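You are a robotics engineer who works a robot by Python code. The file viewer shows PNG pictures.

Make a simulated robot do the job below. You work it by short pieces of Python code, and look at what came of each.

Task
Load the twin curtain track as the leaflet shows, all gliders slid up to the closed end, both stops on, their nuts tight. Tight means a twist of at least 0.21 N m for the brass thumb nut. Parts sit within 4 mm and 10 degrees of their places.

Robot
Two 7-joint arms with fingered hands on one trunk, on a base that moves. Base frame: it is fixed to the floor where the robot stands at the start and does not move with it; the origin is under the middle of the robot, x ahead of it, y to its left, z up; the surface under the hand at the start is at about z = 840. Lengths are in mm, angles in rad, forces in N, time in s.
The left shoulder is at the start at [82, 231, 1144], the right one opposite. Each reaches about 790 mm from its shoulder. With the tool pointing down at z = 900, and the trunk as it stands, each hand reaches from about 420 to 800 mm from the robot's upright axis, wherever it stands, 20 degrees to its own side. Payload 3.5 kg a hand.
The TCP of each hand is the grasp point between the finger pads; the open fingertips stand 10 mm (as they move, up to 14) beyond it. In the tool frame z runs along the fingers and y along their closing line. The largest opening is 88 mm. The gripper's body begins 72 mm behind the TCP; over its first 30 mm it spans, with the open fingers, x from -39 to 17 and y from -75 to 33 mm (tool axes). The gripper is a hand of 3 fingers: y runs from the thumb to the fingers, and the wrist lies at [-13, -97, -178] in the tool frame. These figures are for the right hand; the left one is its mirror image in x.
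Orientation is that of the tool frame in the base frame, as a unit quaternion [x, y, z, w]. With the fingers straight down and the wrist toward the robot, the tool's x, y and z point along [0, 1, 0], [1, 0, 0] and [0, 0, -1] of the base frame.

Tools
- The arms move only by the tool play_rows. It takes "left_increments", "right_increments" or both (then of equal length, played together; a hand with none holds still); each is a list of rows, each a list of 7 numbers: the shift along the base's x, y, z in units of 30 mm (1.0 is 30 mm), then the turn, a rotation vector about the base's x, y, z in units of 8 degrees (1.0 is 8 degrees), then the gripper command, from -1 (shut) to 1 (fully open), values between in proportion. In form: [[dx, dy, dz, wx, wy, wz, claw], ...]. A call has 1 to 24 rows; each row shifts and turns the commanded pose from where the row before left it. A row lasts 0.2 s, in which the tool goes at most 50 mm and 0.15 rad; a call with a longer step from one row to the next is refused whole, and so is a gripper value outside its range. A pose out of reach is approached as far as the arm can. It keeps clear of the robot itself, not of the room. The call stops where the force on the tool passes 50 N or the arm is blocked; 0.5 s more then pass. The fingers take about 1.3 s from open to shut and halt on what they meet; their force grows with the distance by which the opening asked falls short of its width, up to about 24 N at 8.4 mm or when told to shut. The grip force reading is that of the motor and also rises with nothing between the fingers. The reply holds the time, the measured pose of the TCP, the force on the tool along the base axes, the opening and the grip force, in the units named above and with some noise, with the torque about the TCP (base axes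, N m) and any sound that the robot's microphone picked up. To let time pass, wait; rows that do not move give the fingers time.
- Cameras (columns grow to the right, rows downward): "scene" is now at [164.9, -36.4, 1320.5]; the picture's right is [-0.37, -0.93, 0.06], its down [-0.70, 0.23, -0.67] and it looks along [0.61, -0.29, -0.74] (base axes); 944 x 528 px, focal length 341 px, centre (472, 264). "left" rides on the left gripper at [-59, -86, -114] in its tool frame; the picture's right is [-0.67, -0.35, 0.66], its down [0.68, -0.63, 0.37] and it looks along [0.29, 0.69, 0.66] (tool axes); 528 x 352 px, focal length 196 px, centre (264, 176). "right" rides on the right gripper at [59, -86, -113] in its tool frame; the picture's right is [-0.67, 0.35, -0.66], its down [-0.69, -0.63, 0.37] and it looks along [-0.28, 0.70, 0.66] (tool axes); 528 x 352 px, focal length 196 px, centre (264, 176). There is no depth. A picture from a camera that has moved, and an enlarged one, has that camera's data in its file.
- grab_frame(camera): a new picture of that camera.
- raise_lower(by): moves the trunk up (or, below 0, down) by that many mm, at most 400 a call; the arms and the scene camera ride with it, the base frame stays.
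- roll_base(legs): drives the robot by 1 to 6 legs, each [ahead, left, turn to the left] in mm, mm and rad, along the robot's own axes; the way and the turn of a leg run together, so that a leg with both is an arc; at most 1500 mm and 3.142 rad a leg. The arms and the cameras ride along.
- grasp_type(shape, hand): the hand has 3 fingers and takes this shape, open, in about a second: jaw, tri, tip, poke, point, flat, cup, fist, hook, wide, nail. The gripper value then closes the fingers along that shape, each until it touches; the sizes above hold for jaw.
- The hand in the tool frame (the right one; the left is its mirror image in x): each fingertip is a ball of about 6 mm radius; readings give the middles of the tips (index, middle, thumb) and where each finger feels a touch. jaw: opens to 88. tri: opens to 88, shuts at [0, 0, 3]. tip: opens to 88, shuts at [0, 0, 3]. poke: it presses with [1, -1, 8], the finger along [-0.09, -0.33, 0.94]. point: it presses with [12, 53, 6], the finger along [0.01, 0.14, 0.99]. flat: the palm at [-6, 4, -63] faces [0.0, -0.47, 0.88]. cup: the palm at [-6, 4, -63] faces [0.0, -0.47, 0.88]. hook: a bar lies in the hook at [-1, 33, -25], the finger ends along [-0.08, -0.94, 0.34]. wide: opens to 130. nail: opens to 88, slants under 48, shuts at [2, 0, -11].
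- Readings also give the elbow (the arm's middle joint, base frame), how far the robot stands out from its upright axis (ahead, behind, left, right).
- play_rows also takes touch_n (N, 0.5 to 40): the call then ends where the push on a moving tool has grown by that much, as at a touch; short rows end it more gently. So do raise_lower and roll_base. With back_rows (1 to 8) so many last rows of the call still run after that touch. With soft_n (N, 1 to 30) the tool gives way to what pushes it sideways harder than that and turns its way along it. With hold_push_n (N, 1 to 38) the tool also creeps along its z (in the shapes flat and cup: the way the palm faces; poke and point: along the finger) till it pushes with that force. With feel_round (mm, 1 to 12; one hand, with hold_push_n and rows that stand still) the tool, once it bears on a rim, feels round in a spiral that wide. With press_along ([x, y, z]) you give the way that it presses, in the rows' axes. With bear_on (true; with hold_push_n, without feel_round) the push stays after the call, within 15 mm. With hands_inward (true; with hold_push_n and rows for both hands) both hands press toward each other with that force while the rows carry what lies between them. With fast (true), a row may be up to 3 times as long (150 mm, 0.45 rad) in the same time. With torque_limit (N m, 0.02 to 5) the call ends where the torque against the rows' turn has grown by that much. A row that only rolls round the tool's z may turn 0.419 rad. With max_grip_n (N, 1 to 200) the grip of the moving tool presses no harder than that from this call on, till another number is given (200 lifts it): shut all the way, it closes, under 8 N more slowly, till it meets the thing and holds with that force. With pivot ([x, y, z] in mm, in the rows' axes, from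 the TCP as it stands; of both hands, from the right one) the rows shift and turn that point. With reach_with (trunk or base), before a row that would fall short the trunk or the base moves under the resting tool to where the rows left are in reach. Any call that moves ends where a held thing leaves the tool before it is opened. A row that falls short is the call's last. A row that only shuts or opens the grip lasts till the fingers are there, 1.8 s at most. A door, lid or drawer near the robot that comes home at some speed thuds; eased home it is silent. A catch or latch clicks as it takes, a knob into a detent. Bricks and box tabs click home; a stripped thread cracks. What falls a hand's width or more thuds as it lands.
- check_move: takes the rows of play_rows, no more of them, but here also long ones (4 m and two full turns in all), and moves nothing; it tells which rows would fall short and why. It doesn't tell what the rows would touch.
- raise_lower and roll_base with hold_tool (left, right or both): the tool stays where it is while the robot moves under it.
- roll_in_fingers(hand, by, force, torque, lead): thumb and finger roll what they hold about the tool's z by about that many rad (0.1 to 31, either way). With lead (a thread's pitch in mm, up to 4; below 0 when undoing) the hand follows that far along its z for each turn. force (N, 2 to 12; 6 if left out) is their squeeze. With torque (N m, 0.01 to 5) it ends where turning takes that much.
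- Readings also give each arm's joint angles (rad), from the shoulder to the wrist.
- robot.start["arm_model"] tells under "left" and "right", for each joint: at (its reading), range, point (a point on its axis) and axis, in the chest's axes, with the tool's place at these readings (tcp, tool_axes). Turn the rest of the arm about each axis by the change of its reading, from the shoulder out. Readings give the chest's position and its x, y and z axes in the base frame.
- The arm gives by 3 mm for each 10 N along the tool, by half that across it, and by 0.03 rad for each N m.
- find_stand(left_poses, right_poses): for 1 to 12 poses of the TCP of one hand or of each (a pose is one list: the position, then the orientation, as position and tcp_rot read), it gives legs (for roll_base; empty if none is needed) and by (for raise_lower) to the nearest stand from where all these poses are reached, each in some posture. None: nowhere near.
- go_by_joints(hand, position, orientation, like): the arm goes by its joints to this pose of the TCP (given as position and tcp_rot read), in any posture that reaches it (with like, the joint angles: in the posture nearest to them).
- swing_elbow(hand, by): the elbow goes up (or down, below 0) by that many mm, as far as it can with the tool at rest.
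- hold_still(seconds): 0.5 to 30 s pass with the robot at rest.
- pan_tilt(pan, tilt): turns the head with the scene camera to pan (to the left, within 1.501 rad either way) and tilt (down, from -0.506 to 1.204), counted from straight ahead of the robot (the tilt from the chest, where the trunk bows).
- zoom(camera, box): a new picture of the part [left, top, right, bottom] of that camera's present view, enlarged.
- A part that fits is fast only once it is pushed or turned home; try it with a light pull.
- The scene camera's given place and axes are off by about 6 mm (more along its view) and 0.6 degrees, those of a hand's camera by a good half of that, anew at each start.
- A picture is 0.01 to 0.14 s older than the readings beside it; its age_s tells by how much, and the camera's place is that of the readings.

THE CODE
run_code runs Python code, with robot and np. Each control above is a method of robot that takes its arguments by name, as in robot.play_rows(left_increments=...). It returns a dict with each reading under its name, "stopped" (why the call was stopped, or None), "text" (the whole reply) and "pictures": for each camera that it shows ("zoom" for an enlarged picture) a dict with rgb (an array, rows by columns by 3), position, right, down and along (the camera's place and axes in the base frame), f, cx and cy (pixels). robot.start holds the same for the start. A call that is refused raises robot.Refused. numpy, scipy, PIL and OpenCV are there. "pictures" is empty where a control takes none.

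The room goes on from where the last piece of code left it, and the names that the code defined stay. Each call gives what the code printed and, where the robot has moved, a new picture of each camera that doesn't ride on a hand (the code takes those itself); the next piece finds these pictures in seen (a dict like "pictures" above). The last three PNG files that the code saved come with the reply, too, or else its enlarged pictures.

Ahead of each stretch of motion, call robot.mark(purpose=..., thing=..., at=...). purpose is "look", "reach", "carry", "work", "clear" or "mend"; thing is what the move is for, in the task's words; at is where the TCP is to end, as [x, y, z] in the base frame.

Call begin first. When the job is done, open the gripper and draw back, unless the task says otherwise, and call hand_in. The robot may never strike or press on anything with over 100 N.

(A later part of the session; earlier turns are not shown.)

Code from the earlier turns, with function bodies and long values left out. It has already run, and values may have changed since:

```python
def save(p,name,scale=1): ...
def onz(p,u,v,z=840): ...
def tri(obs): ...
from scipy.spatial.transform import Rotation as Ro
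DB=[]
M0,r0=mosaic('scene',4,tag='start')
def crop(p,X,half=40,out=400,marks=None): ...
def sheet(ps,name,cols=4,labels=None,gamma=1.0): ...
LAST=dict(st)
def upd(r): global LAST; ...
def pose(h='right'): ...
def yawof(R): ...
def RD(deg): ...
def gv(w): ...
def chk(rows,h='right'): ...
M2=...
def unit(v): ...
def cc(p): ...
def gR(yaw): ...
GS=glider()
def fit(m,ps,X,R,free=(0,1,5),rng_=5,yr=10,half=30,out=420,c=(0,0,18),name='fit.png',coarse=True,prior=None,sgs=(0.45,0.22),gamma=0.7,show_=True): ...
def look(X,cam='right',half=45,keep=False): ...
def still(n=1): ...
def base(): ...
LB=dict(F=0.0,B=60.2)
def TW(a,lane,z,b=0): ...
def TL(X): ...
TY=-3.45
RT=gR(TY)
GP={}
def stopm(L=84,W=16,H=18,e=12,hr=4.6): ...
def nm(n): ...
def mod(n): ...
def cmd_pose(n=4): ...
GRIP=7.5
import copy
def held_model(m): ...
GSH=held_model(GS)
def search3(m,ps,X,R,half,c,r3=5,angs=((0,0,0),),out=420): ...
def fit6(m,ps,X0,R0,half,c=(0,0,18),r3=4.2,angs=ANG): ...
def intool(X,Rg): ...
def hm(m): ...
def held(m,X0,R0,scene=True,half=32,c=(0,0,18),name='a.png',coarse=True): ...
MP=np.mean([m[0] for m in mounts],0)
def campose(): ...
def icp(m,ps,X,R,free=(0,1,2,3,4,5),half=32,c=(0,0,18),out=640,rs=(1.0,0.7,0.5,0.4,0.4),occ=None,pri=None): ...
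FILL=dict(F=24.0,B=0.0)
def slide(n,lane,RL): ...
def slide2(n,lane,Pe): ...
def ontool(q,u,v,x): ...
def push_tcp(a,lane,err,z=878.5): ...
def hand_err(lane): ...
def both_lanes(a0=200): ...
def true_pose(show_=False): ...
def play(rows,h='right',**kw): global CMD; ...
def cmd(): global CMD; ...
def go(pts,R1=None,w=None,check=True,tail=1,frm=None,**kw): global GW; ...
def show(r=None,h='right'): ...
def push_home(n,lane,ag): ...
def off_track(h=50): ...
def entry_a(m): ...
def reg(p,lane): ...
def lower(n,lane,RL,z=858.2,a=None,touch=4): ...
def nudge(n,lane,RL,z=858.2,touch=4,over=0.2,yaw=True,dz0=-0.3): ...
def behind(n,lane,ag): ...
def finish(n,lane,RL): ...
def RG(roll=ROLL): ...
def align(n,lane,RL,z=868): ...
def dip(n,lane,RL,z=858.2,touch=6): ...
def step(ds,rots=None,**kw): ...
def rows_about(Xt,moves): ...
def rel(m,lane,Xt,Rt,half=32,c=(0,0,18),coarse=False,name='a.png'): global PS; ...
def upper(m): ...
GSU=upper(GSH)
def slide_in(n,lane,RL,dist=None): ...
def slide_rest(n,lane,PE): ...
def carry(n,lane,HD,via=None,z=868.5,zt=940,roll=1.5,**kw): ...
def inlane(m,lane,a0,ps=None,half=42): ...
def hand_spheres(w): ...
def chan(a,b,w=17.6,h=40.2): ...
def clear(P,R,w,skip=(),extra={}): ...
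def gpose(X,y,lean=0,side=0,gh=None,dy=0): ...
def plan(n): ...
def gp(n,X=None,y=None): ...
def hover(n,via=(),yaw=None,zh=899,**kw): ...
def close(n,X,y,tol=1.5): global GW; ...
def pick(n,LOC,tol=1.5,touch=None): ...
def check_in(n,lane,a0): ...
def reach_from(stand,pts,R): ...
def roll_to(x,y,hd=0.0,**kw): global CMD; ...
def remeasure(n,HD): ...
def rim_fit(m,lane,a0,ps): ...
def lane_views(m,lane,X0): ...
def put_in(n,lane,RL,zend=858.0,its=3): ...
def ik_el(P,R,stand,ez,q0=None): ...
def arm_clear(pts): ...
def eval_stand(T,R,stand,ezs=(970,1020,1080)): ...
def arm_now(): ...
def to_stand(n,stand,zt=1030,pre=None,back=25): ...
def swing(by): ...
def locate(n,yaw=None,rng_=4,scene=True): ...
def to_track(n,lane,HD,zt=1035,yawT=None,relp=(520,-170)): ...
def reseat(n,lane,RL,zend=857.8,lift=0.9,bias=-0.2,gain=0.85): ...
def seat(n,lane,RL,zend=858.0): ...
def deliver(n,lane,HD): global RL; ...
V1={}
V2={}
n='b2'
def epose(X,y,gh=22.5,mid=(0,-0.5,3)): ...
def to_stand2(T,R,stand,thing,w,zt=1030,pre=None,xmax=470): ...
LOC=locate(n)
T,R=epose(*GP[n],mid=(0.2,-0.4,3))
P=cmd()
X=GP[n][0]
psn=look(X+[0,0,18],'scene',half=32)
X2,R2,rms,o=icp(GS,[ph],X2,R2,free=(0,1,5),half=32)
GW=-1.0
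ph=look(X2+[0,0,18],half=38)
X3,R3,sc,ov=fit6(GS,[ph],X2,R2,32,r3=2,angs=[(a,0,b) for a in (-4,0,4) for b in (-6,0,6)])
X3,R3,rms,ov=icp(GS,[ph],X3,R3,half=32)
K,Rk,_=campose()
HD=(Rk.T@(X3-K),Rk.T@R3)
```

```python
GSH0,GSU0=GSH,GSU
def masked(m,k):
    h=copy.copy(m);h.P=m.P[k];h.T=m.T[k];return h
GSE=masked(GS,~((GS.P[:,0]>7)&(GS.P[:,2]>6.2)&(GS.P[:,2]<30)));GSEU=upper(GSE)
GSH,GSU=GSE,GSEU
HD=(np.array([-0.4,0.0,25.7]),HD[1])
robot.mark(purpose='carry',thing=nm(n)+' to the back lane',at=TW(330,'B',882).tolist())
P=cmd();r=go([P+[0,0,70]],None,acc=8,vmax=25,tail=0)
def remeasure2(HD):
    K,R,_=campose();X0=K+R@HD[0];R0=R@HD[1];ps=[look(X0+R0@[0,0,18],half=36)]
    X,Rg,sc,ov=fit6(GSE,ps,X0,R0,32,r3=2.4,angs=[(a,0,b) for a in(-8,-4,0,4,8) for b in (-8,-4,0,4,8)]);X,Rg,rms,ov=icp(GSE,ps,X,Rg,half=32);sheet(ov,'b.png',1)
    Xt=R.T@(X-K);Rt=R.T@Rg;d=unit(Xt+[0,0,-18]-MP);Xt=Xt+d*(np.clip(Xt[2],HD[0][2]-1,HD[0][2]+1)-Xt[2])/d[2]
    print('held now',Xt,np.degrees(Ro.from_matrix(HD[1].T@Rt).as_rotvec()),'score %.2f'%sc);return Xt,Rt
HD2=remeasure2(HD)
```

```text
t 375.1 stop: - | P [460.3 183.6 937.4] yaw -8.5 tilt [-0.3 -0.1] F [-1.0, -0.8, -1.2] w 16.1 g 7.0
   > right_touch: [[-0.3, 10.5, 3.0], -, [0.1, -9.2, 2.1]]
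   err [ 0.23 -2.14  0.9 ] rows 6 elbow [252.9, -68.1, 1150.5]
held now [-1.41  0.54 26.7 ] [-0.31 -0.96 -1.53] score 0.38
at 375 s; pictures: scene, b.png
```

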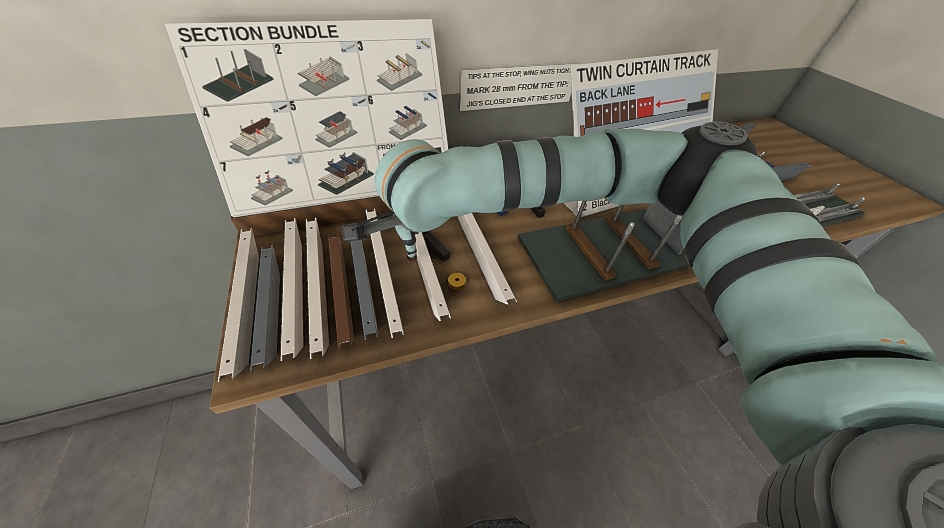

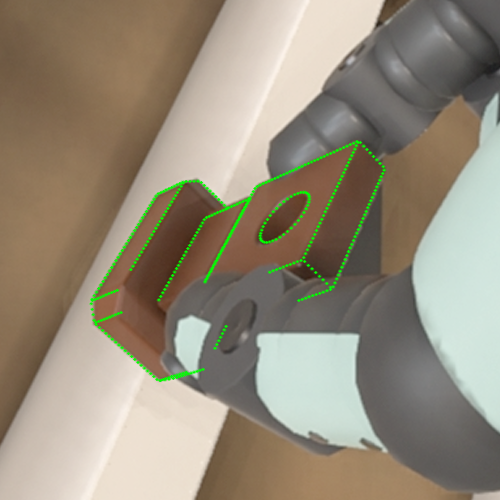

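```python
E_ST=(-150,-560,0)
P=cmd();b=base();Rz=Ro.from_euler('z',b[2]).as_matrix();Tr=Rz@[520,-190,1035]+[b[0],b[1],0]
go([np.r_[P[:2],1020],Tr],Rz@RD(TY+90),rad=45,rs=(0.0,1),tail=0,acc=10)
print(LAST['right_joint angles'],arm_now(),LAST['stands out'])
roll_to(*E_ST);HD3=remeasure2((np.array([-0.8,0.3,26.]),HD2[1]))
```

```text
t 378.7 stop: - | P [ 423.   111.8 1035. ] yaw 86.1 tilt [-0.3  0.2] F [-0.8, -0.4, -0.2] w 16.1 g 7.5
   > right_touch: [[0.0, 10.2, 2.3], -, [0.1, -10.3, 2.9]]
   err [-1.15  0.82  0.  ] rows 17 elbow [199.6, -147.3, 1145.7]
[1.408, 1.166, -0.848, 1.634, 2.505, -1.62, -0.239] (156, 'stud2') [582.0, 240.0, 560.0, 528.0]
t 383.3 stop: - | P [ 354.3 -731.9 1034.3] yaw 85.3 tilt [-0.3  0. ] F [-0.8, 0.7, -0.7] w 16.1 g 7.2
   > right_touch: [[1.2, 10.7, 3.0], -, [-0.8, -10.3, 1.8]]
   base [-162.2, -535.0, -0.021] elbow [126.9, -988.4, 1139.1] out [582.0, 244.0, 579.0, 514.0]
held now [-1.4   0.34 26.3 ] [ 0.36 -0.01  3.38] score 0.39
at 383 s; pictures: scene, b.png
```

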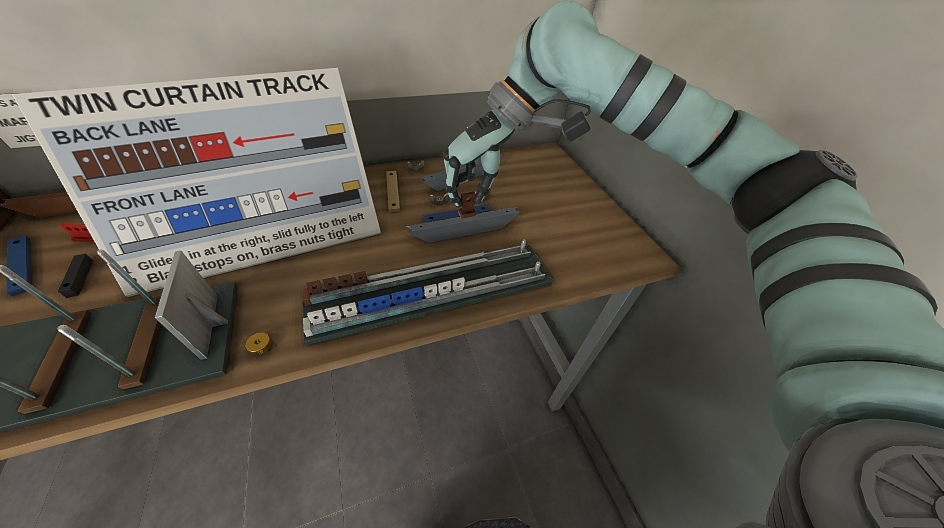

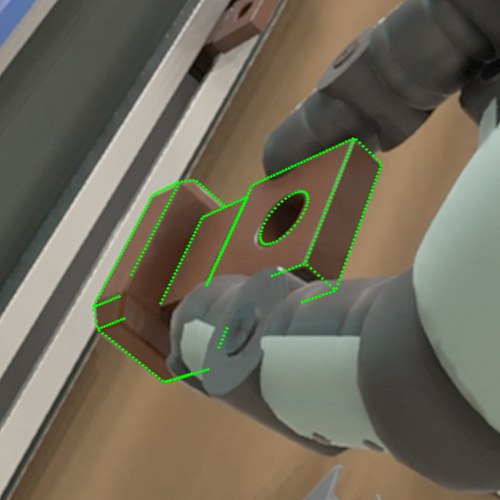

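```python
V3={'end':look(TW(360,'F',865,30),'scene',half=60),'mid':look(TW(120,'F',865,30),'scene',half=95)}
save(crop(V3['end'],TW(360,'F',865,30),70,900),'c.png')
RL=carry(n,'B',HD3,via=[],zt=925,rad=40,vmax=38,acc=10,rs=(0,0.7),roll=0);print(LAST['right_joint angles'],LAST['stands out'])
```

```text
t 386.0 stop: - | P [ 384.5 -816.6  896.4] yaw 84.4 tilt [1. 2.] F [-0.2, -0.2, -0.3] w 15.7 g 7.6
   > right_mean force: [-0.17, -0.25, -0.17]
   > right_touch: [[0.1, 10.4, 2.6], -, [1.0, -10.0, 2.6]]
   err [-0.39 -1.23  1.66] rows 8 elbow [106.6, -997.4, 1064.5]
lane shift hand [-0.01 -0.11] scene [ 0.4  -0.11] | part a,b,z [332.81  -1.58 871.23] rot [ 0.95  2.01 -2.64] score 0.33 rms 0.11
    in tool [-0.11 -0.18 25.19] [  0.02  -0.15 -90.47]
[1.075, 1.101, -0.771, 1.344, 2.416, -1.553, -0.716] [613.0, 244.0, 577.0, 526.0]
at 386 s; pictures: scene, c.png, a.png
```

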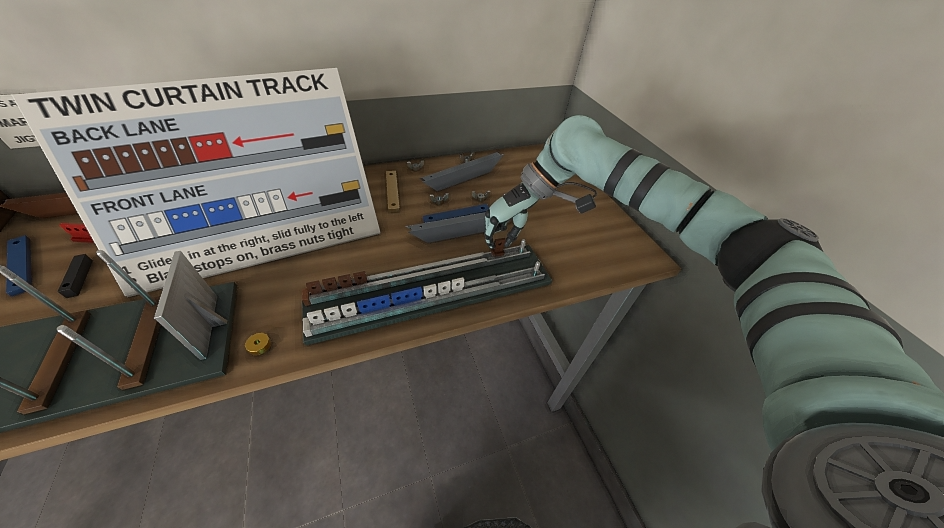

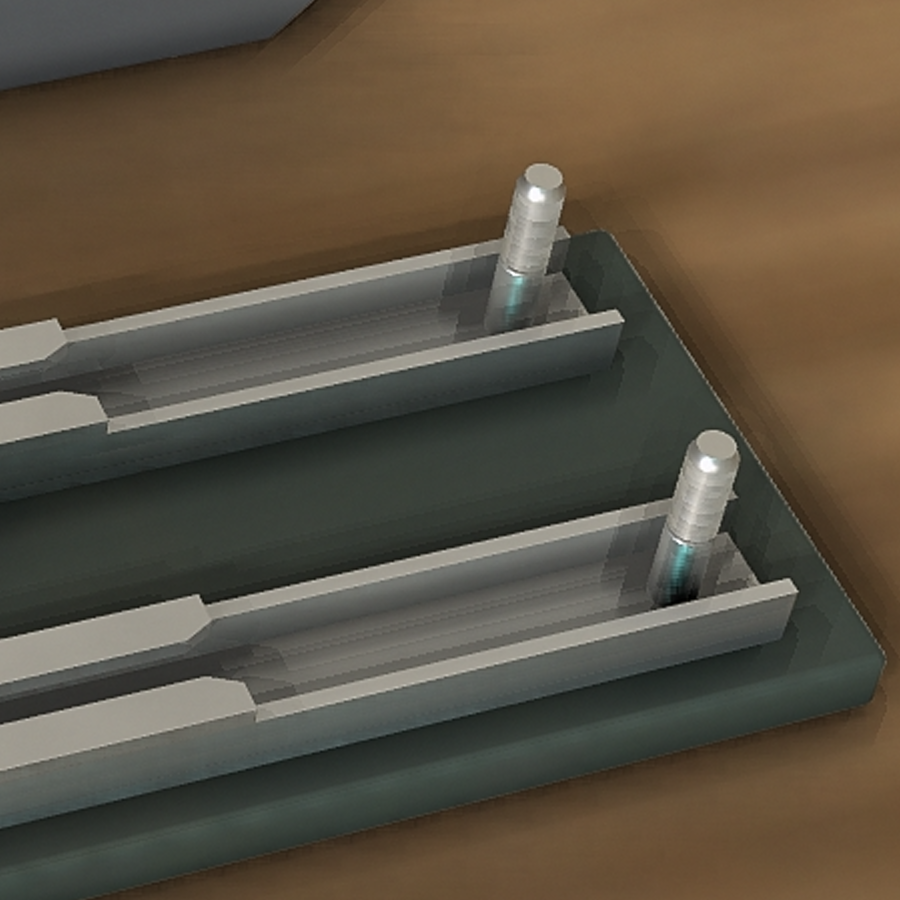

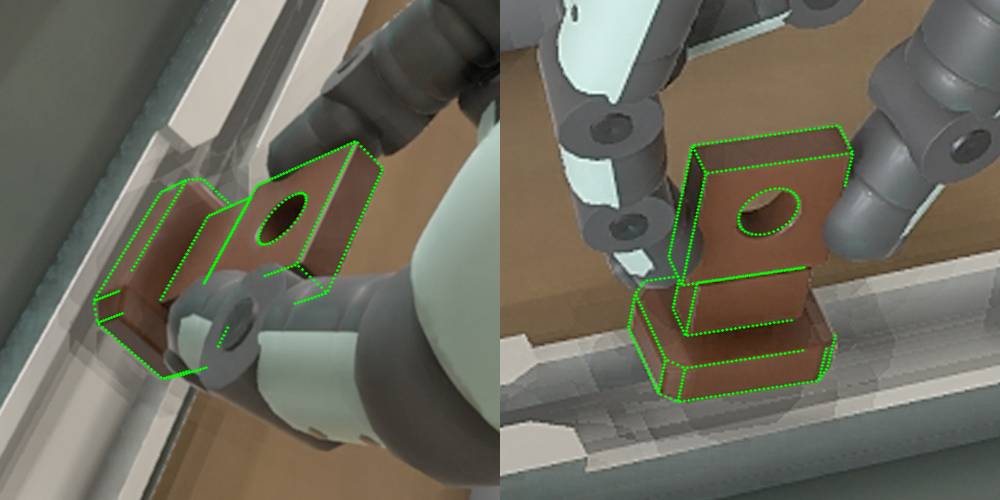

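```python
RL,ok=seat(n,'B',RL);print(ok,LAST['right_fingertips'])
```

```text
t 386.7 stop: - | P [ 387.3 -814.3  890.5] yaw 87.1 tilt [0.7 2.2] F [-0.7, -0.6, 0.0] w 15.7 g 6.7
   > right_touch: [[-0.6, 10.2, 2.1], -, [1.4, -10.1, 2.9]]
lane shift hand [1.84 0.21] scene [ 0.39 -0.26] | part a,b,z [331.56   0.61 866.18] rot [ 0.79  1.78 -0.39] score 0.32 rms 0.11
    in tool [ 0.24 -1.42 24.28] [ -0.19  -0.48 -90.97]
t 388.0 stop: - | P [ 386.4 -815.8  883.2] yaw 87.0 tilt [0.7 2.2] F [0.3, 0.4, -0.2] w 15.7 g 8.3
   > right_touch: [[0.2, 10.4, 2.6], -, [-0.2, -9.4, 2.8]]
in lane [  0.22 332.26  -0.6  857.1    0.  ] -> [332.54  -0.51 857.25] [ 0.29 -0.3   0.48] rms 0.13
    in tool [ 0.57 -0.91 25.93] [ -2.23  -1.69 -89.96]
True [[0.1, 13.0, 2.8], [-7.1, -1.7, -50.5], [1.0, -14.3, 1.9]]
at 388 s; pictures: scene, a.png
```

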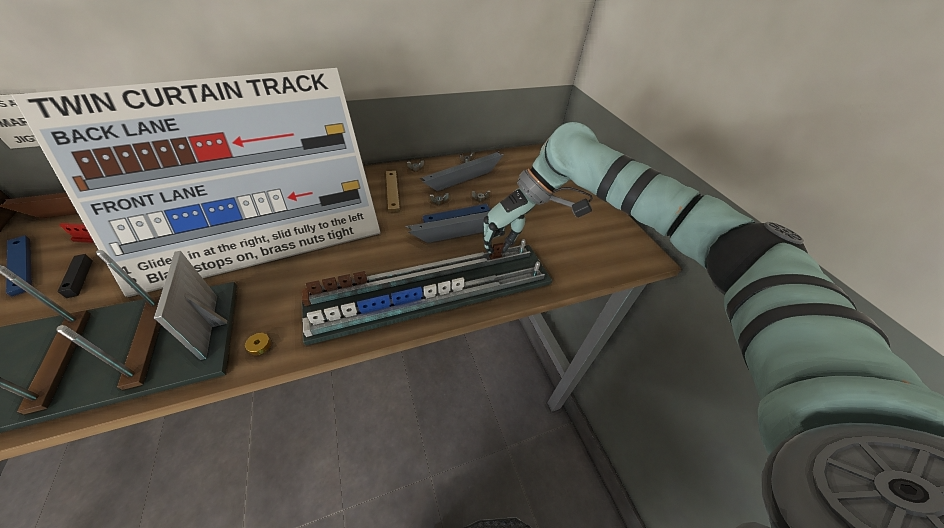

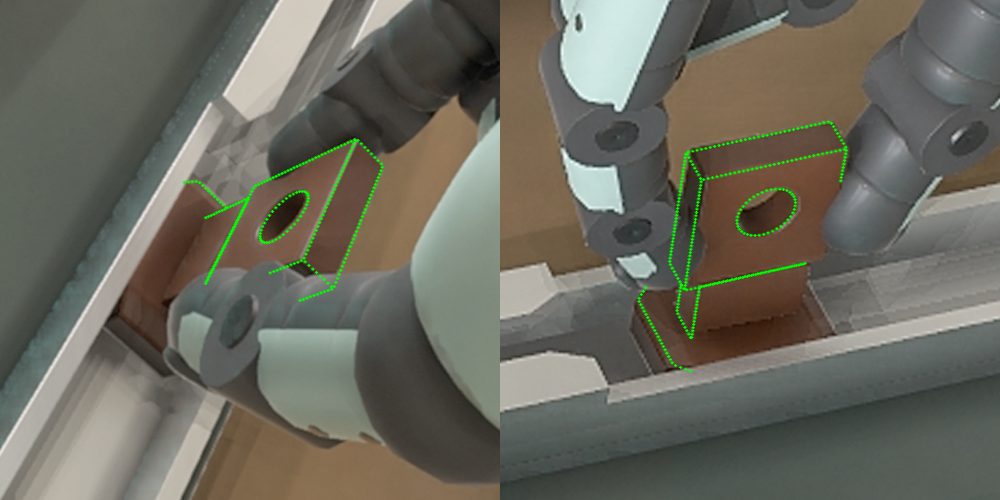

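```python
THB=np.array([0.4,-21.4,2.7])
def thumb_home(n,lane,RL):
    global GW
    Lg=24.;ae=FILL[lane]+Lg/2+9.9+6.2;Re=RD(42)
    robot.mark(purpose='work',thing='slide the '+nm(n)+' to the closed end',at=(TW(ae,lane,879)-Re@THB).tolist())
    ag=RL[2][0];GW=gv(30);play(still(1))
    R=pose()[1];P=cmd();B=TL(P+R@THB)-[0,LB[lane],0];print('ball',B,LAST['right_fingertips'])
    a1=298+9.9+6.2
    r=go([TW(B[0]-4,lane,879,0)-R@THB,TW(a1,lane,879,0)-R@THB],None,acc=5,vmax=5,rad=2,touch_n=4,tail=0)
    if r['stopped']: return False
    P=cmd();rv=Ro.from_matrix(Re@R.T).as_rotvec();N=11;k=np.arange(N)+0.5;w=np.minimum(1,np.minimum(k,N-k)/3);u=np.cumsum(w)/w.sum();rows=[];Pp=P;up=0
    for ui in u:
        ur=min(1,ui/0.85);Ri=Ro.from_rotvec(rv*ur).as_matrix()@R;Pi=TW(a1+(ae+6-a1)*ui,lane,879,0)-Ri@THB
        rows.append([*((Pi-Pp)/30),*(np.degrees(rv*(ur-up))/8),GW]);Pp=Pi;up=ur
    tx=chk(rows);assert 'every row is in reach' in tx,tx
    r=play(rows)
    if r['stopped']: return False
    r=go([TW(ae-7,lane,879,0)-Re@THB],Re,acc=3,vmax=3,touch_n=2.5,tail=0)
    P,R=pose();print('ball at',TL(P+R@THB),'expected',ae);FILL[lane]+=Lg
    X=TW(FILL[lane]-Lg/2-8,lane,875);sheet([crop(look(X,c,half=55),X,50,500) for c in('right','scene')],'a.png',2);return True
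ok=thumb_home(n,'B',RL);print(ok,FILL)
```

```text
t 389.3 stop: - | P [ 386.2 -815.7  883.3] yaw 87.0 tilt [0.7 2.2] F [0.3, -1.1, 0.0] w 29.4 g 0.1
   > right_mean force: [-0.03, -0.03, -0.02]
ball [353.59  -1.1  877.89] [[0.3, 20.5, 2.9], [-6.9, -3.8, -40.5], [0.0, -21.6, 3.1]]
t 391.6 stop: - | P [ 387.7 -776.7  882.8] yaw 87.1 tilt [0.7 2. ] F [0.2, 1.0, -1.0] w 29.2 g 0.0
   err [-1.51 -0.61  0.28] rows 9 elbow [123.9, -982.6, 1052.6]
t 394.7 stop: - | P [ 415.1 -600.2  880.6] yaw 42.2 tilt [0. 0.] F [-0.2, -0.4, -0.3] w 29.2 g 0.1
t 396.9 stop: stopped in row 6 (right hand): the force on the tool changed by as much as was asked; the  | P [ 416.1 -587.6  881.1] yaw 42.4 tilt [0. 0.] F [-0.4, -4.5, 0.9] w 30.3 g 0.1
   > right_touch: [-, -, [2.1, -20.2, 3.1]]
   err [ 0.33 -0.94 -0.6 ] rows 6 elbow [183.5, -895.0, 1065.8]
ball at [118.11  60.68 878.4 ] expected 124.10000000000001
True {'F': 246.5, 'B': 120.0}
at 397 s; pictures: scene, a.png
```

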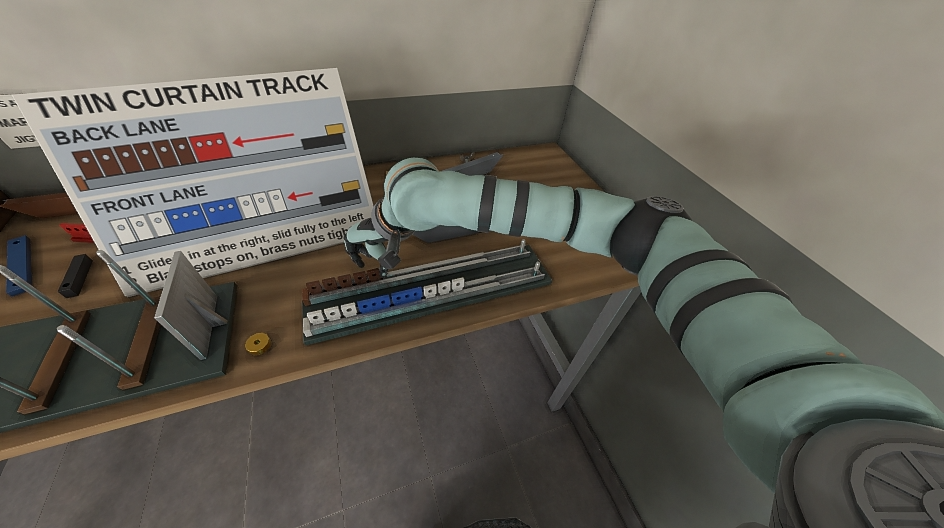

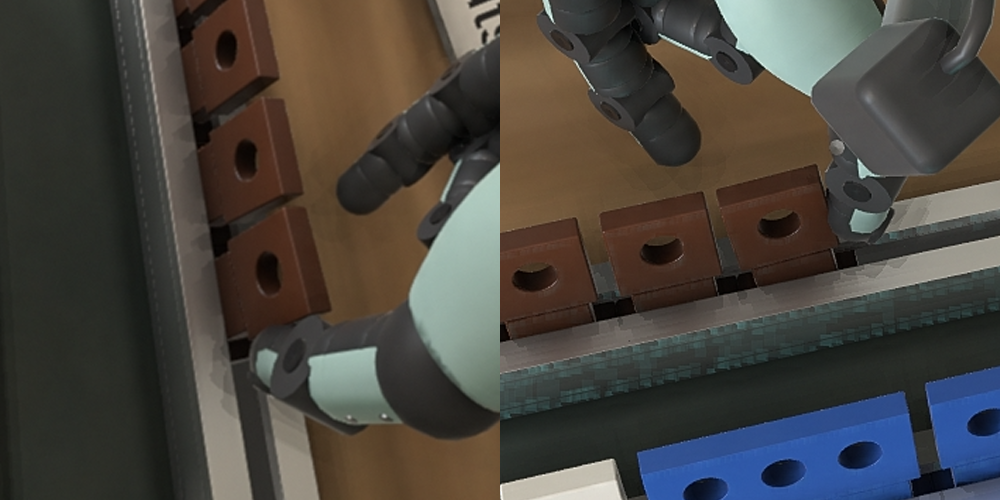

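```python
Xc=np.array([625,122,865.])
views=[V1['b1'][0],V2['b1'][0],cc(M0),cc(DB[4]),cc(DB[5]),cc(M2)]
Q=[crop(p,Xc,55,660) for p in views]
sheet(Q,'a.png',3,gamma=0.7)
```

```text
at 397 s; pictures: a.png
```

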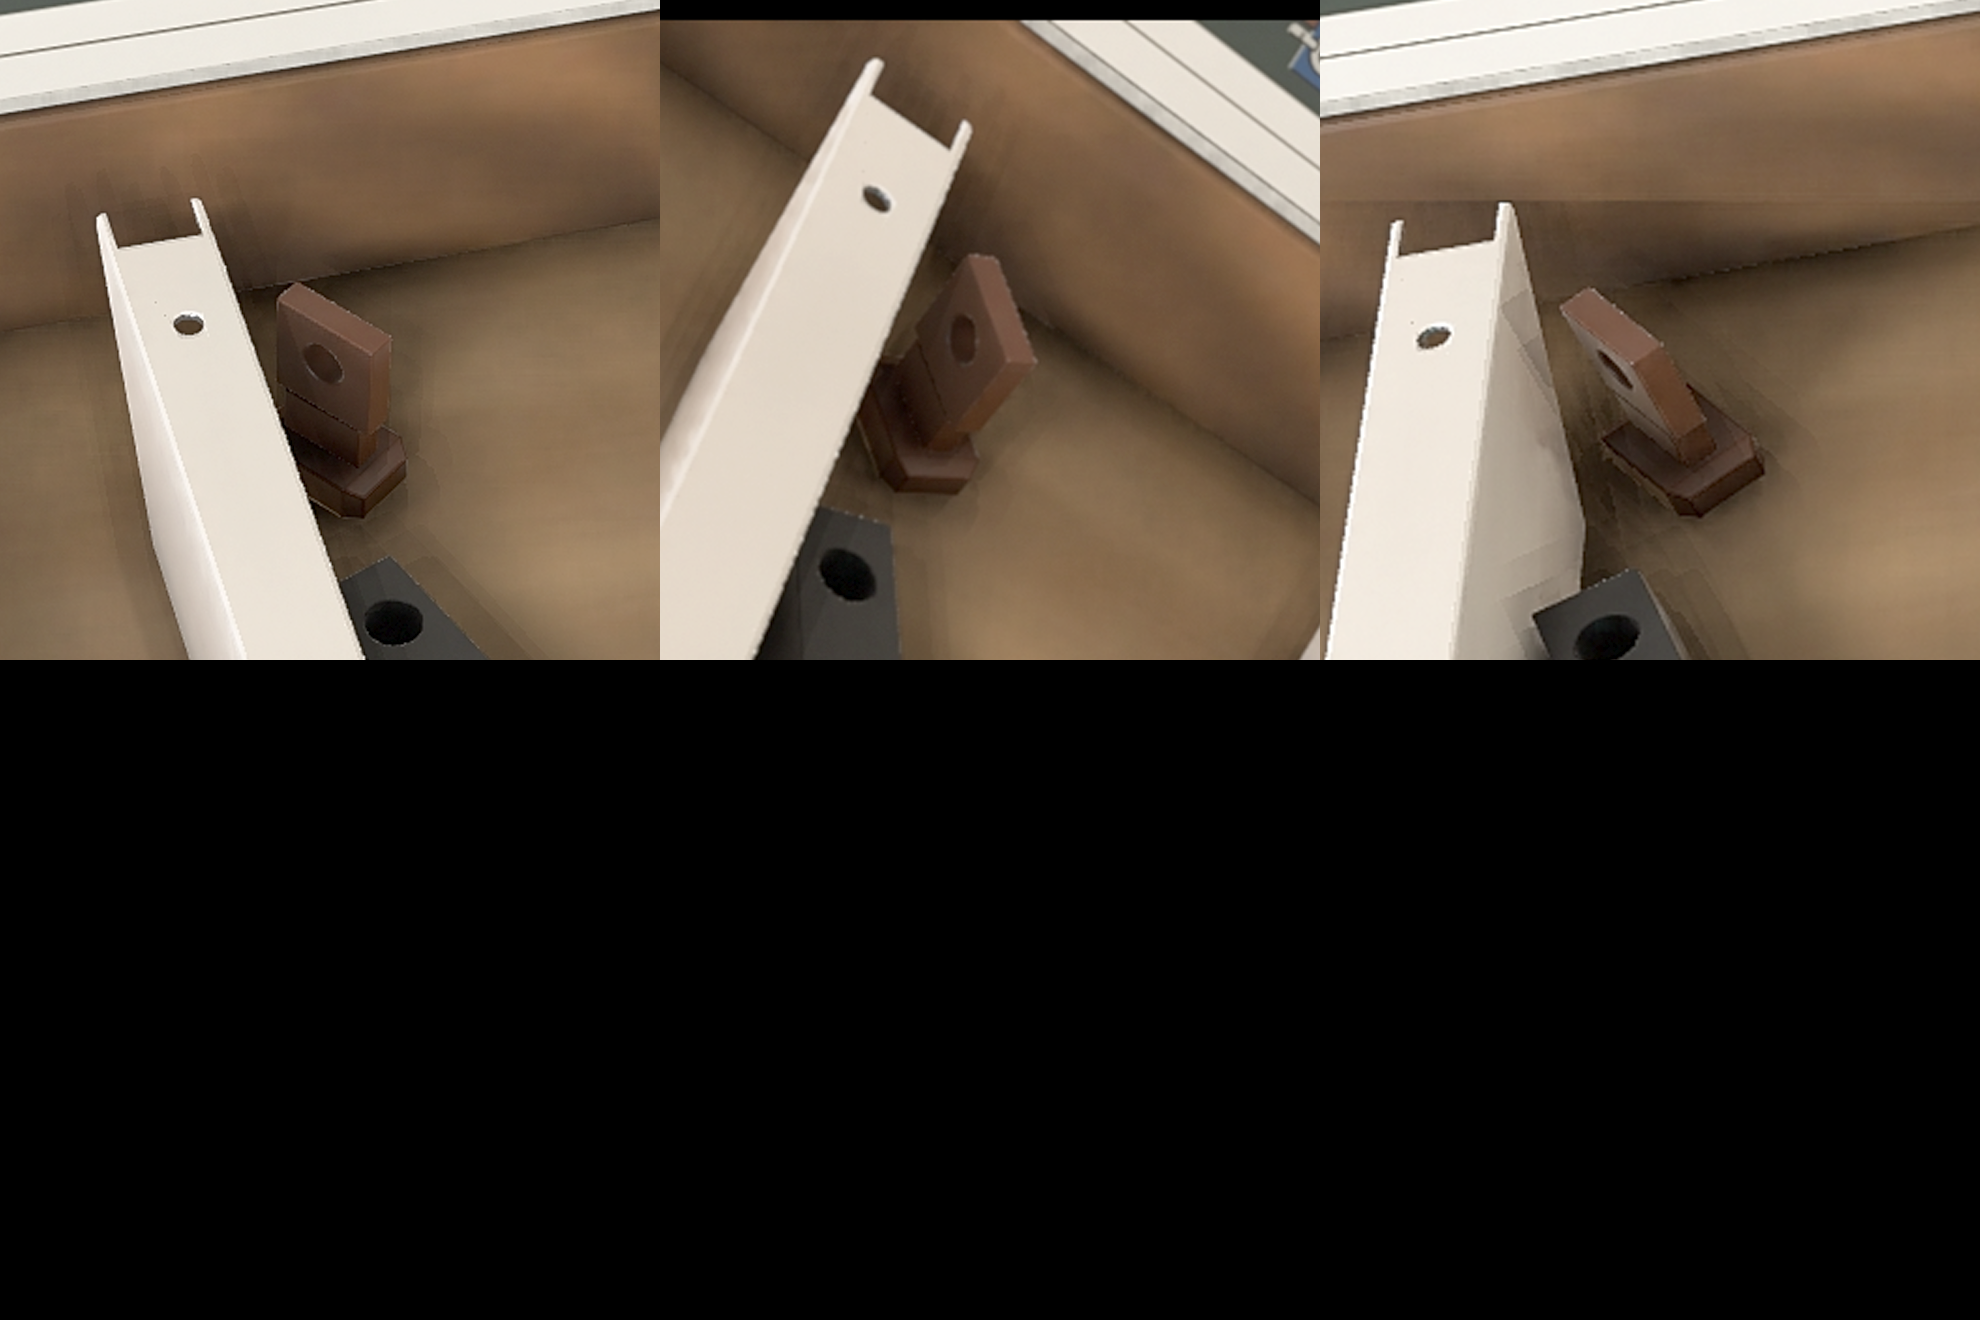

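```python
print('tip R',tri([(Q[0],199,198),(Q[1],966-660,121),(Q[2],1507-1320,202)]))
print('tip L',tri([(Q[0],100,213),(Q[1],876-660,58),(Q[2],1396-1320,221)]))
print('hole',tri([(Q[0],188,324),(Q[1],877-660,198),(Q[2],1434-1320,336)]))
print('tab far top',tri([(Q[0],287,290),(Q[1],985-660,255),(Q[2],1577-1320,297)]))
print('tab near top',tri([(Q[0],382,344),(Q[1],1022-660,363),(Q[2],1652-1320,355)]))
print('right flange top edge',onz(Q[0],365,657,881.2),onz(Q[0],212,240,881.2),onz(Q[1],762-660,657,881.2),onz(Q[2],1463-1320,657,881.2))
print('right flange bottom corner',onz(Q[2],1584-1320,522,841))
print('box bottom',onz(Q[0],300,282,841),onz(Q[0],655,219,841),onz(Q[1],1040-660,320,841),onz(Q[1],1318-660,500,841),onz(Q[2],1660-1320,283,841),onz(Q[2],1975-1320,228,841))
for z in (885,891,897,903): print('box top',z,onz(Q[0],10,118,z),onz(Q[0],650,16,z),onz(Q[1],1030-660,27,z),onz(Q[1],1315-660,243,z))
SM=stopm();ov=[]
X0=np.array([566,128,841.]);y0=np.degrees(np.arctan2(22,71))+90
ps=[V1['s2'][0],V2['s2'][0],cc(M0)]
for p in ps:
    X,R,sc,o=fit(SM,[p],X0,gR(y0),rng_=5,yr=5,half=55,c=(-30,0,9),show_=False,out=600);print(X,yawof(R),sc);ov+=o
sheet(ov,'a.png',3)
```

```text
tip R (array([646.58, 138.59, 880.51]), array([0.62, 1.1 , 0.56]))
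tip L (array([647.6 , 154.93, 880.53]), array([0.27, 0.73, 0.58]))
hole (array([619.23, 148.42, 880.46]), array([0.25, 0.73, 0.48]))
tab far top (array([625.81, 129.38, 876.24]), array([0.26, 0.99, 0.75]))
tab near top (array([610.01, 118.54, 875.25]), array([0.2 , 0.73, 0.74]))
right flange top edge [544.2  144.05 881.2 ] [635.41 139.21 881.2 ] [528.21 144.13 881.2 ] [550.14 141.89 881.2 ]
right flange bottom corner [608.18 140.19 841.  ]
box bottom [659.83 115.37 841.  ] [656.11  48.8  841.  ] [660.75 106.79 841.  ] [658.81  44.21 841.  ] [660.17 128.41 841.  ] [656.87  76.56 841.  ]
box top 885 [669.29 163.72 885.  ] [662.43  51.12 885.  ] [672.24 134.95 885.  ] [667.79  76.24 885.  ]
box top 891 [662.94 165.22 891.  ] [656.17  54.16 891.  ] [664.04 136.52 891.  ] [659.69  79.18 891.  ]
box top 897 [656.58 166.72 897.  ] [649.91  57.19 897.  ] [655.83 138.08 897.  ] [651.59  82.12 897.  ]
box top 903 [650.23 168.22 903.  ] [643.65  60.23 903.  ] [647.63 139.65 903.  ] [643.49  85.05 903.  ]
[566.74 130.85 841.  ] 106.7400532100798 0.3161841562075969
[567.85 130.92 841.  ] 106.80950746923538 0.28990514396797584
[566.18 130.42 841.  ] 106.71055137160664 0.5070973606261374
at 397 s; pictures: a.png
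```

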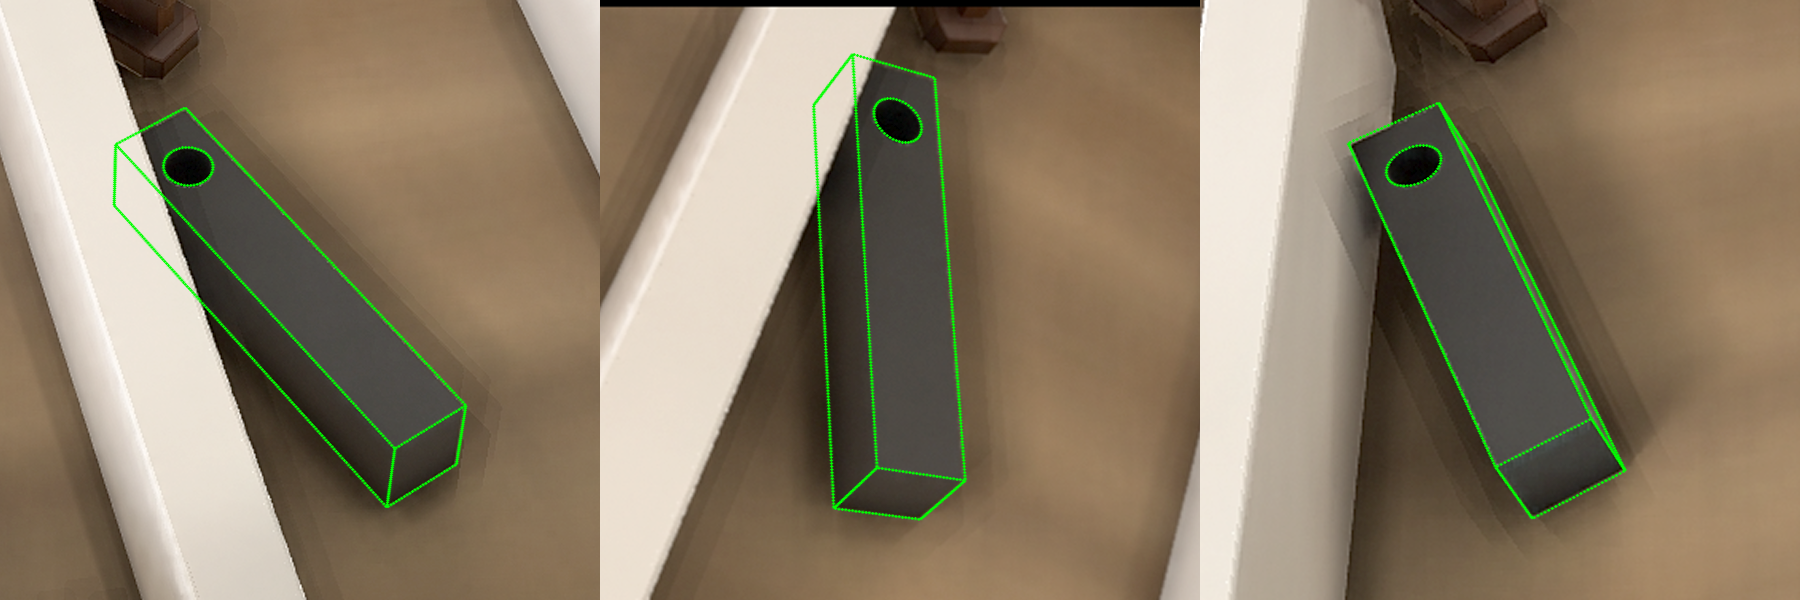

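```python
GSH,GSU=GSH0,GSU0
GP['b1']=(np.array([616.5,124.2,841.]),-57.5)
S2=(np.array([566.5,130.6,841.]),106.7)
def boxd(W,c,yw,h):
    q=np.abs((W-np.array(c,float))@Ro.from_euler('z',yw,degrees=True).as_matrix())-h;return np.linalg.norm(q.clip(0),axis=-1)+q.max(-1).clip(None,0)
ca,sa=np.cos(np.radians(-3.44)),np.sin(np.radians(-3.44))
def ch2d(W):
    d=boxd(W,[497,155.6,861.1],-3.44,[150.3,8.8,20.1]);u=(W[...,0]-608)*ca+(W[...,1]-140)*sa;m=(u-(W[...,2]-841))/np.sqrt(2)
    return np.maximum(d,m)
def envd(W):
    c=S2[0]+gR(S2[1])@[-30,0,9]
    return dict(ch2=ch2d(W),box=boxd(W,[660.3+93+7.8,244.4,867],-3.44,[93,225,26]),s2=boxd(W,c,S2[1]-90,[42,8,9]),table=W[...,2]-841)
def gld(W,X,y): return np.minimum(boxd(W,X+[0,0,26],y,[2.55,9.9,10]),boxd(W,X+[0,0,3.15],y,[8,11.8,3.15]))
def b1eval(al,side,lean,gh,sx,sy,w,full=False):
    X,y=GP['b1'];T,R=gpose(X,y+al,lean,side,gh);T=T+R@[sx,sy,0];S=hand_spheres(w);W=T+S[:,:3]@R.T
    Ws=W[None]+np.arange(0,30,3)[:,None,None]*np.array([0,0,1.])
    e={k:float((v-S[:,3]).min()) for k,v in envd(Ws).items()};e['glider']=float((gld(Ws,X,y)-S[:,3]).min())
    return (e,T,R) if full else min(e['ch2'],e['box'],e['s2'],e['glider']+0.8)
from scipy.optimize import differential_evolution
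for al in (20,28,35,42):
  for side in (12,22,30):
    s=differential_evolution(lambda x:-b1eval(al,side,*x),[(-5,5),(24,27),(-3,3),(-3,3),(11,28)],seed=1,maxiter=18,popsize=8,polish=False)
    print(al,side,s.x,{k:round(v,1) for k,v in b1eval(al,side,*s.x,full=True)[0].items()})
```

```text
20 12 [-4.66 26.68 -2.99  2.67 14.2 ] {'ch2': 0.8, 'box': 8.0, 's2': 19.5, 'table': 13.7, 'glider': 0.0}
20 22 [-3.9  24.29 -2.98  0.35 11.62] {'ch2': 1.9, 'box': 13.7, 's2': 16.3, 'table': 10.0, 'glider': 1.0}
20 30 [-0.63 25.3  -2.97  1.11 13.06] {'ch2': 1.8, 'box': 16.2, 's2': 14.7, 'table': 10.4, 'glider': 1.0}
28 12 [-4.78 24.94 -2.99  2.92 20.14] {'ch2': 2.4, 'box': 3.4, 's2': 16.1, 'table': 11.6, 'glider': 1.6}
28 22 [-3.46 24.26 -2.98  2.34 19.32] {'ch2': 2.6, 'box': 6.9, 's2': 14.5, 'table': 9.7, 'glider': 1.8}
28 30 [ 4.55 25.51 -3.    2.85 20.42] {'ch2': 2.6, 'box': 11.4, 's2': 11.7, 'table': 12.3, 'glider': 1.8}
35 12 [-3.4  25.89 -2.99  0.49 20.36] {'ch2': 3.5, 'box': 4.1, 's2': 13.6, 'table': 13.2, 'glider': 2.7}
35 22 [ 1.8  26.73 -3.    1.82 23.  ] {'ch2': 3.5, 'box': 6.3, 's2': 12.2, 'table': 13.9, 'glider': 2.7}
35 30 [ 1.37 25.57 -2.99  0.72 20.69] {'ch2': 3.5, 'box': 8.9, 's2': 10.8, 'table': 11.3, 'glider': 2.7}
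42 12 [ 4.79 25.48 -3.    0.41 25.99] {'ch2': 4.9, 'box': 5.3, 's2': 8.6, 'table': 13.3, 'glider': 4.1}
42 22 [ 3.9  25.64 -2.98  0.7  26.76] {'ch2': 4.9, 'box': 5.0, 's2': 8.4, 'table': 13.5, 'glider': 4.2}
42 30 [ 4.45 26.12 -2.98  1.09 27.25] {'ch2': 4.9, 'box': 5.0, 's2': 8.2, 'table': 13.0, 'glider': 4.1}
at 397 s; pictures: none, as the robot has not moved
```

```python
n='b1';B1=(33,15,0,25.5,-2.3,0.6,20.5)
e,T,R=b1eval(*B1,full=True);print(e,T,yawof(R))
for st in [(45,200,0),(45,260,0),(20,230,0),(45,140,0)]: print(st,eval_stand(T,R,st,ezs=(1020,1080,1150)))
to_stand2(T,R,(40,230,0),nm(n),w=60,pre=[cmd()+RT@[7,0,5],cmd()+RT@[7,0,60]],xmax=440)
r=upd(robot.grasp_type(shape='jaw',hand='right'));GW=1.0;print(r['right_fingertips'],r['right_joint angles'],arm_now())
X=GP[n][0]+[0,0,18];sheet([crop(look(X,c,half=70),X,65,600) for c in('right','scene')],'b.png',2,gamma=0.7)
```

```text
{'ch2': 2.3518877750747134, 'box': 6.330242349705017, 's2': 13.153431160004642, 'table': 13.463573357995301, 'glider': 3.315641069937815} [616.89 122.64 866.27] -24.5
(45, 200, 0) ez1019: e0 m0.69 q4 1.8 (-14, 'stud2') | ez1080: e0 m0.57 q4 1.8 (48, 'stud2') | ez1150: e0 m0.45 q4 1.8 (102, 'ch2')
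(45, 260, 0) ez1019: e0 m0.65 q4 1.9 (-13, 'stud2') | ez1080: e0 m0.65 q4 1.9 (44, 'stud2') | ez1150: e0 m0.56 q4 1.9 (102, 'ch2')
(20, 230, 0) ez1019: e0 m0.80 q4 1.7 (-11, 'stud2') | ez1080: e0 m0.71 q4 1.7 (44, 'stud2') | ez1150: e0 m0.59 q4 1.7 (102, 'ch2')
(45, 140, 0) ez1020: e0 m0.61 q4 1.7 (-6, 'stud2') | ez1080: e0 m0.50 q4 1.7 (50, 'stud2') | ez1150: e0 m0.39 q4 1.7 (102, 'ch2')
t 400.5 stop: - | P [ 411.5 -656.4 1028.9] yaw -26.2 tilt [ 6.6 13.2] F [0.2, -0.4, 0.2] w 59.9 g 0.1
   err [-0.57 -0.9  -1.1 ] rows 16 elbow [173.1, -928.3, 1172.7]
t 405.1 stop: - | P [ 615.6  113.5 1029.6] yaw -24.5 tilt [ 6.3 13.4] F [0.6, 0.1, 0.1] w 59.9 g 0.1
   base [38.1, 217.8, 0.002] elbow [385.3, -161.6, 1173.0] out [622.0, 244.0, 579.0, 439.0]
[[5.0, 47.6, 2.4], [-9.3, 45.2, 4.3], [0.2, -50.2, 1.2]] [1.667, 0.965, -1.175, 1.848, 1.604, -1.801, 2.337] (134, 'stud2')
at 406 s; pictures: scene, b.png
```

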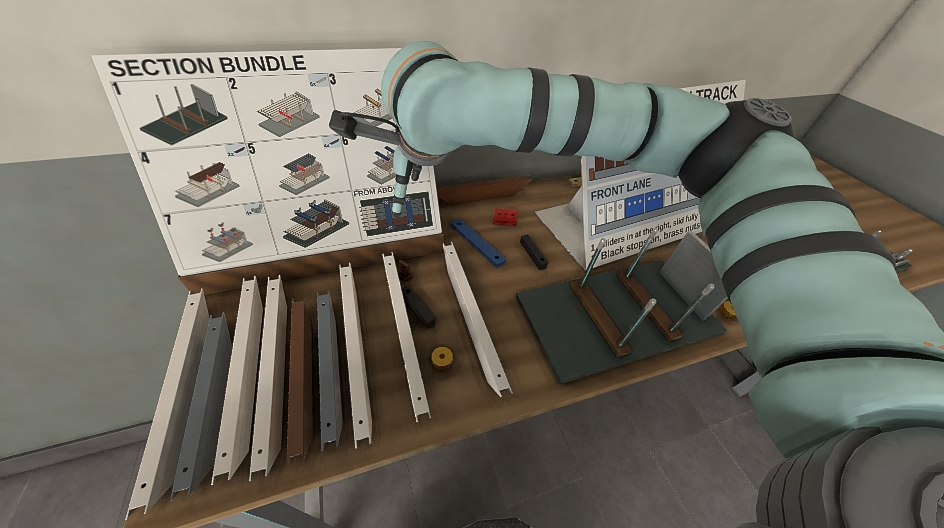

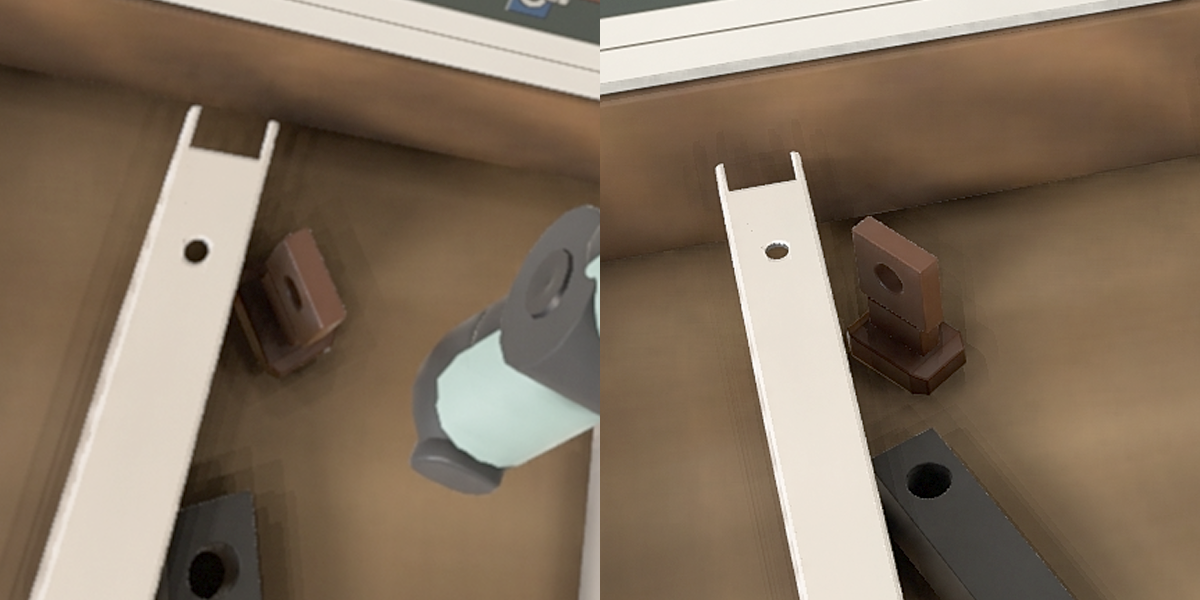

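```python
e,T,R=b1eval(*B1,full=True);robot.mark(purpose='reach',thing=nm(n),at=T.tolist())
go([np.r_[T[:2],985],np.r_[T[:2],902]],R,w=B1[-1],rad=30,rs=(0,0.7),vmax=22,acc=8,gs=(0,0.45))
print(LAST['right_fingertips'],arm_now())
LOC=locate(n);print(LOC)
X=LOC[0]+[0,0,45];sheet([crop(look(X,c,half=70),X,55,600) for c in('right','scene')],'b.png',2,gamma=0.7)
```

```text
t 408.3 stop: - | P [617.8 122.8 901.5] yaw -24.5 tilt [ 6.2 13.5] F [0.3, 0.2, 0.1] w 21.0 g 0.0
   err [ 0.91  0.16 -0.5 ] rows 9 elbow [391.3, -153.4, 1097.1]
[[5.0, 15.1, 3.4], [-8.7, 15.5, 2.7], [-0.5, -16.2, 2.5]] (65, 'stud2')
b1 hand  [615.84 124.54 841.  ] from cmd [615.94 124.61 841.  ] -57.1 0.21 0.11 moved [-0.66  0.34]
b1 scene [616.41 124.04 841.  ] -57.4 0.26
(array([616.17, 124.35, 841.  ]), np.float64(-57.31777973627399), np.float64(0.21312030689351058))
at 408 s; pictures: scene, a.png, b.png
```

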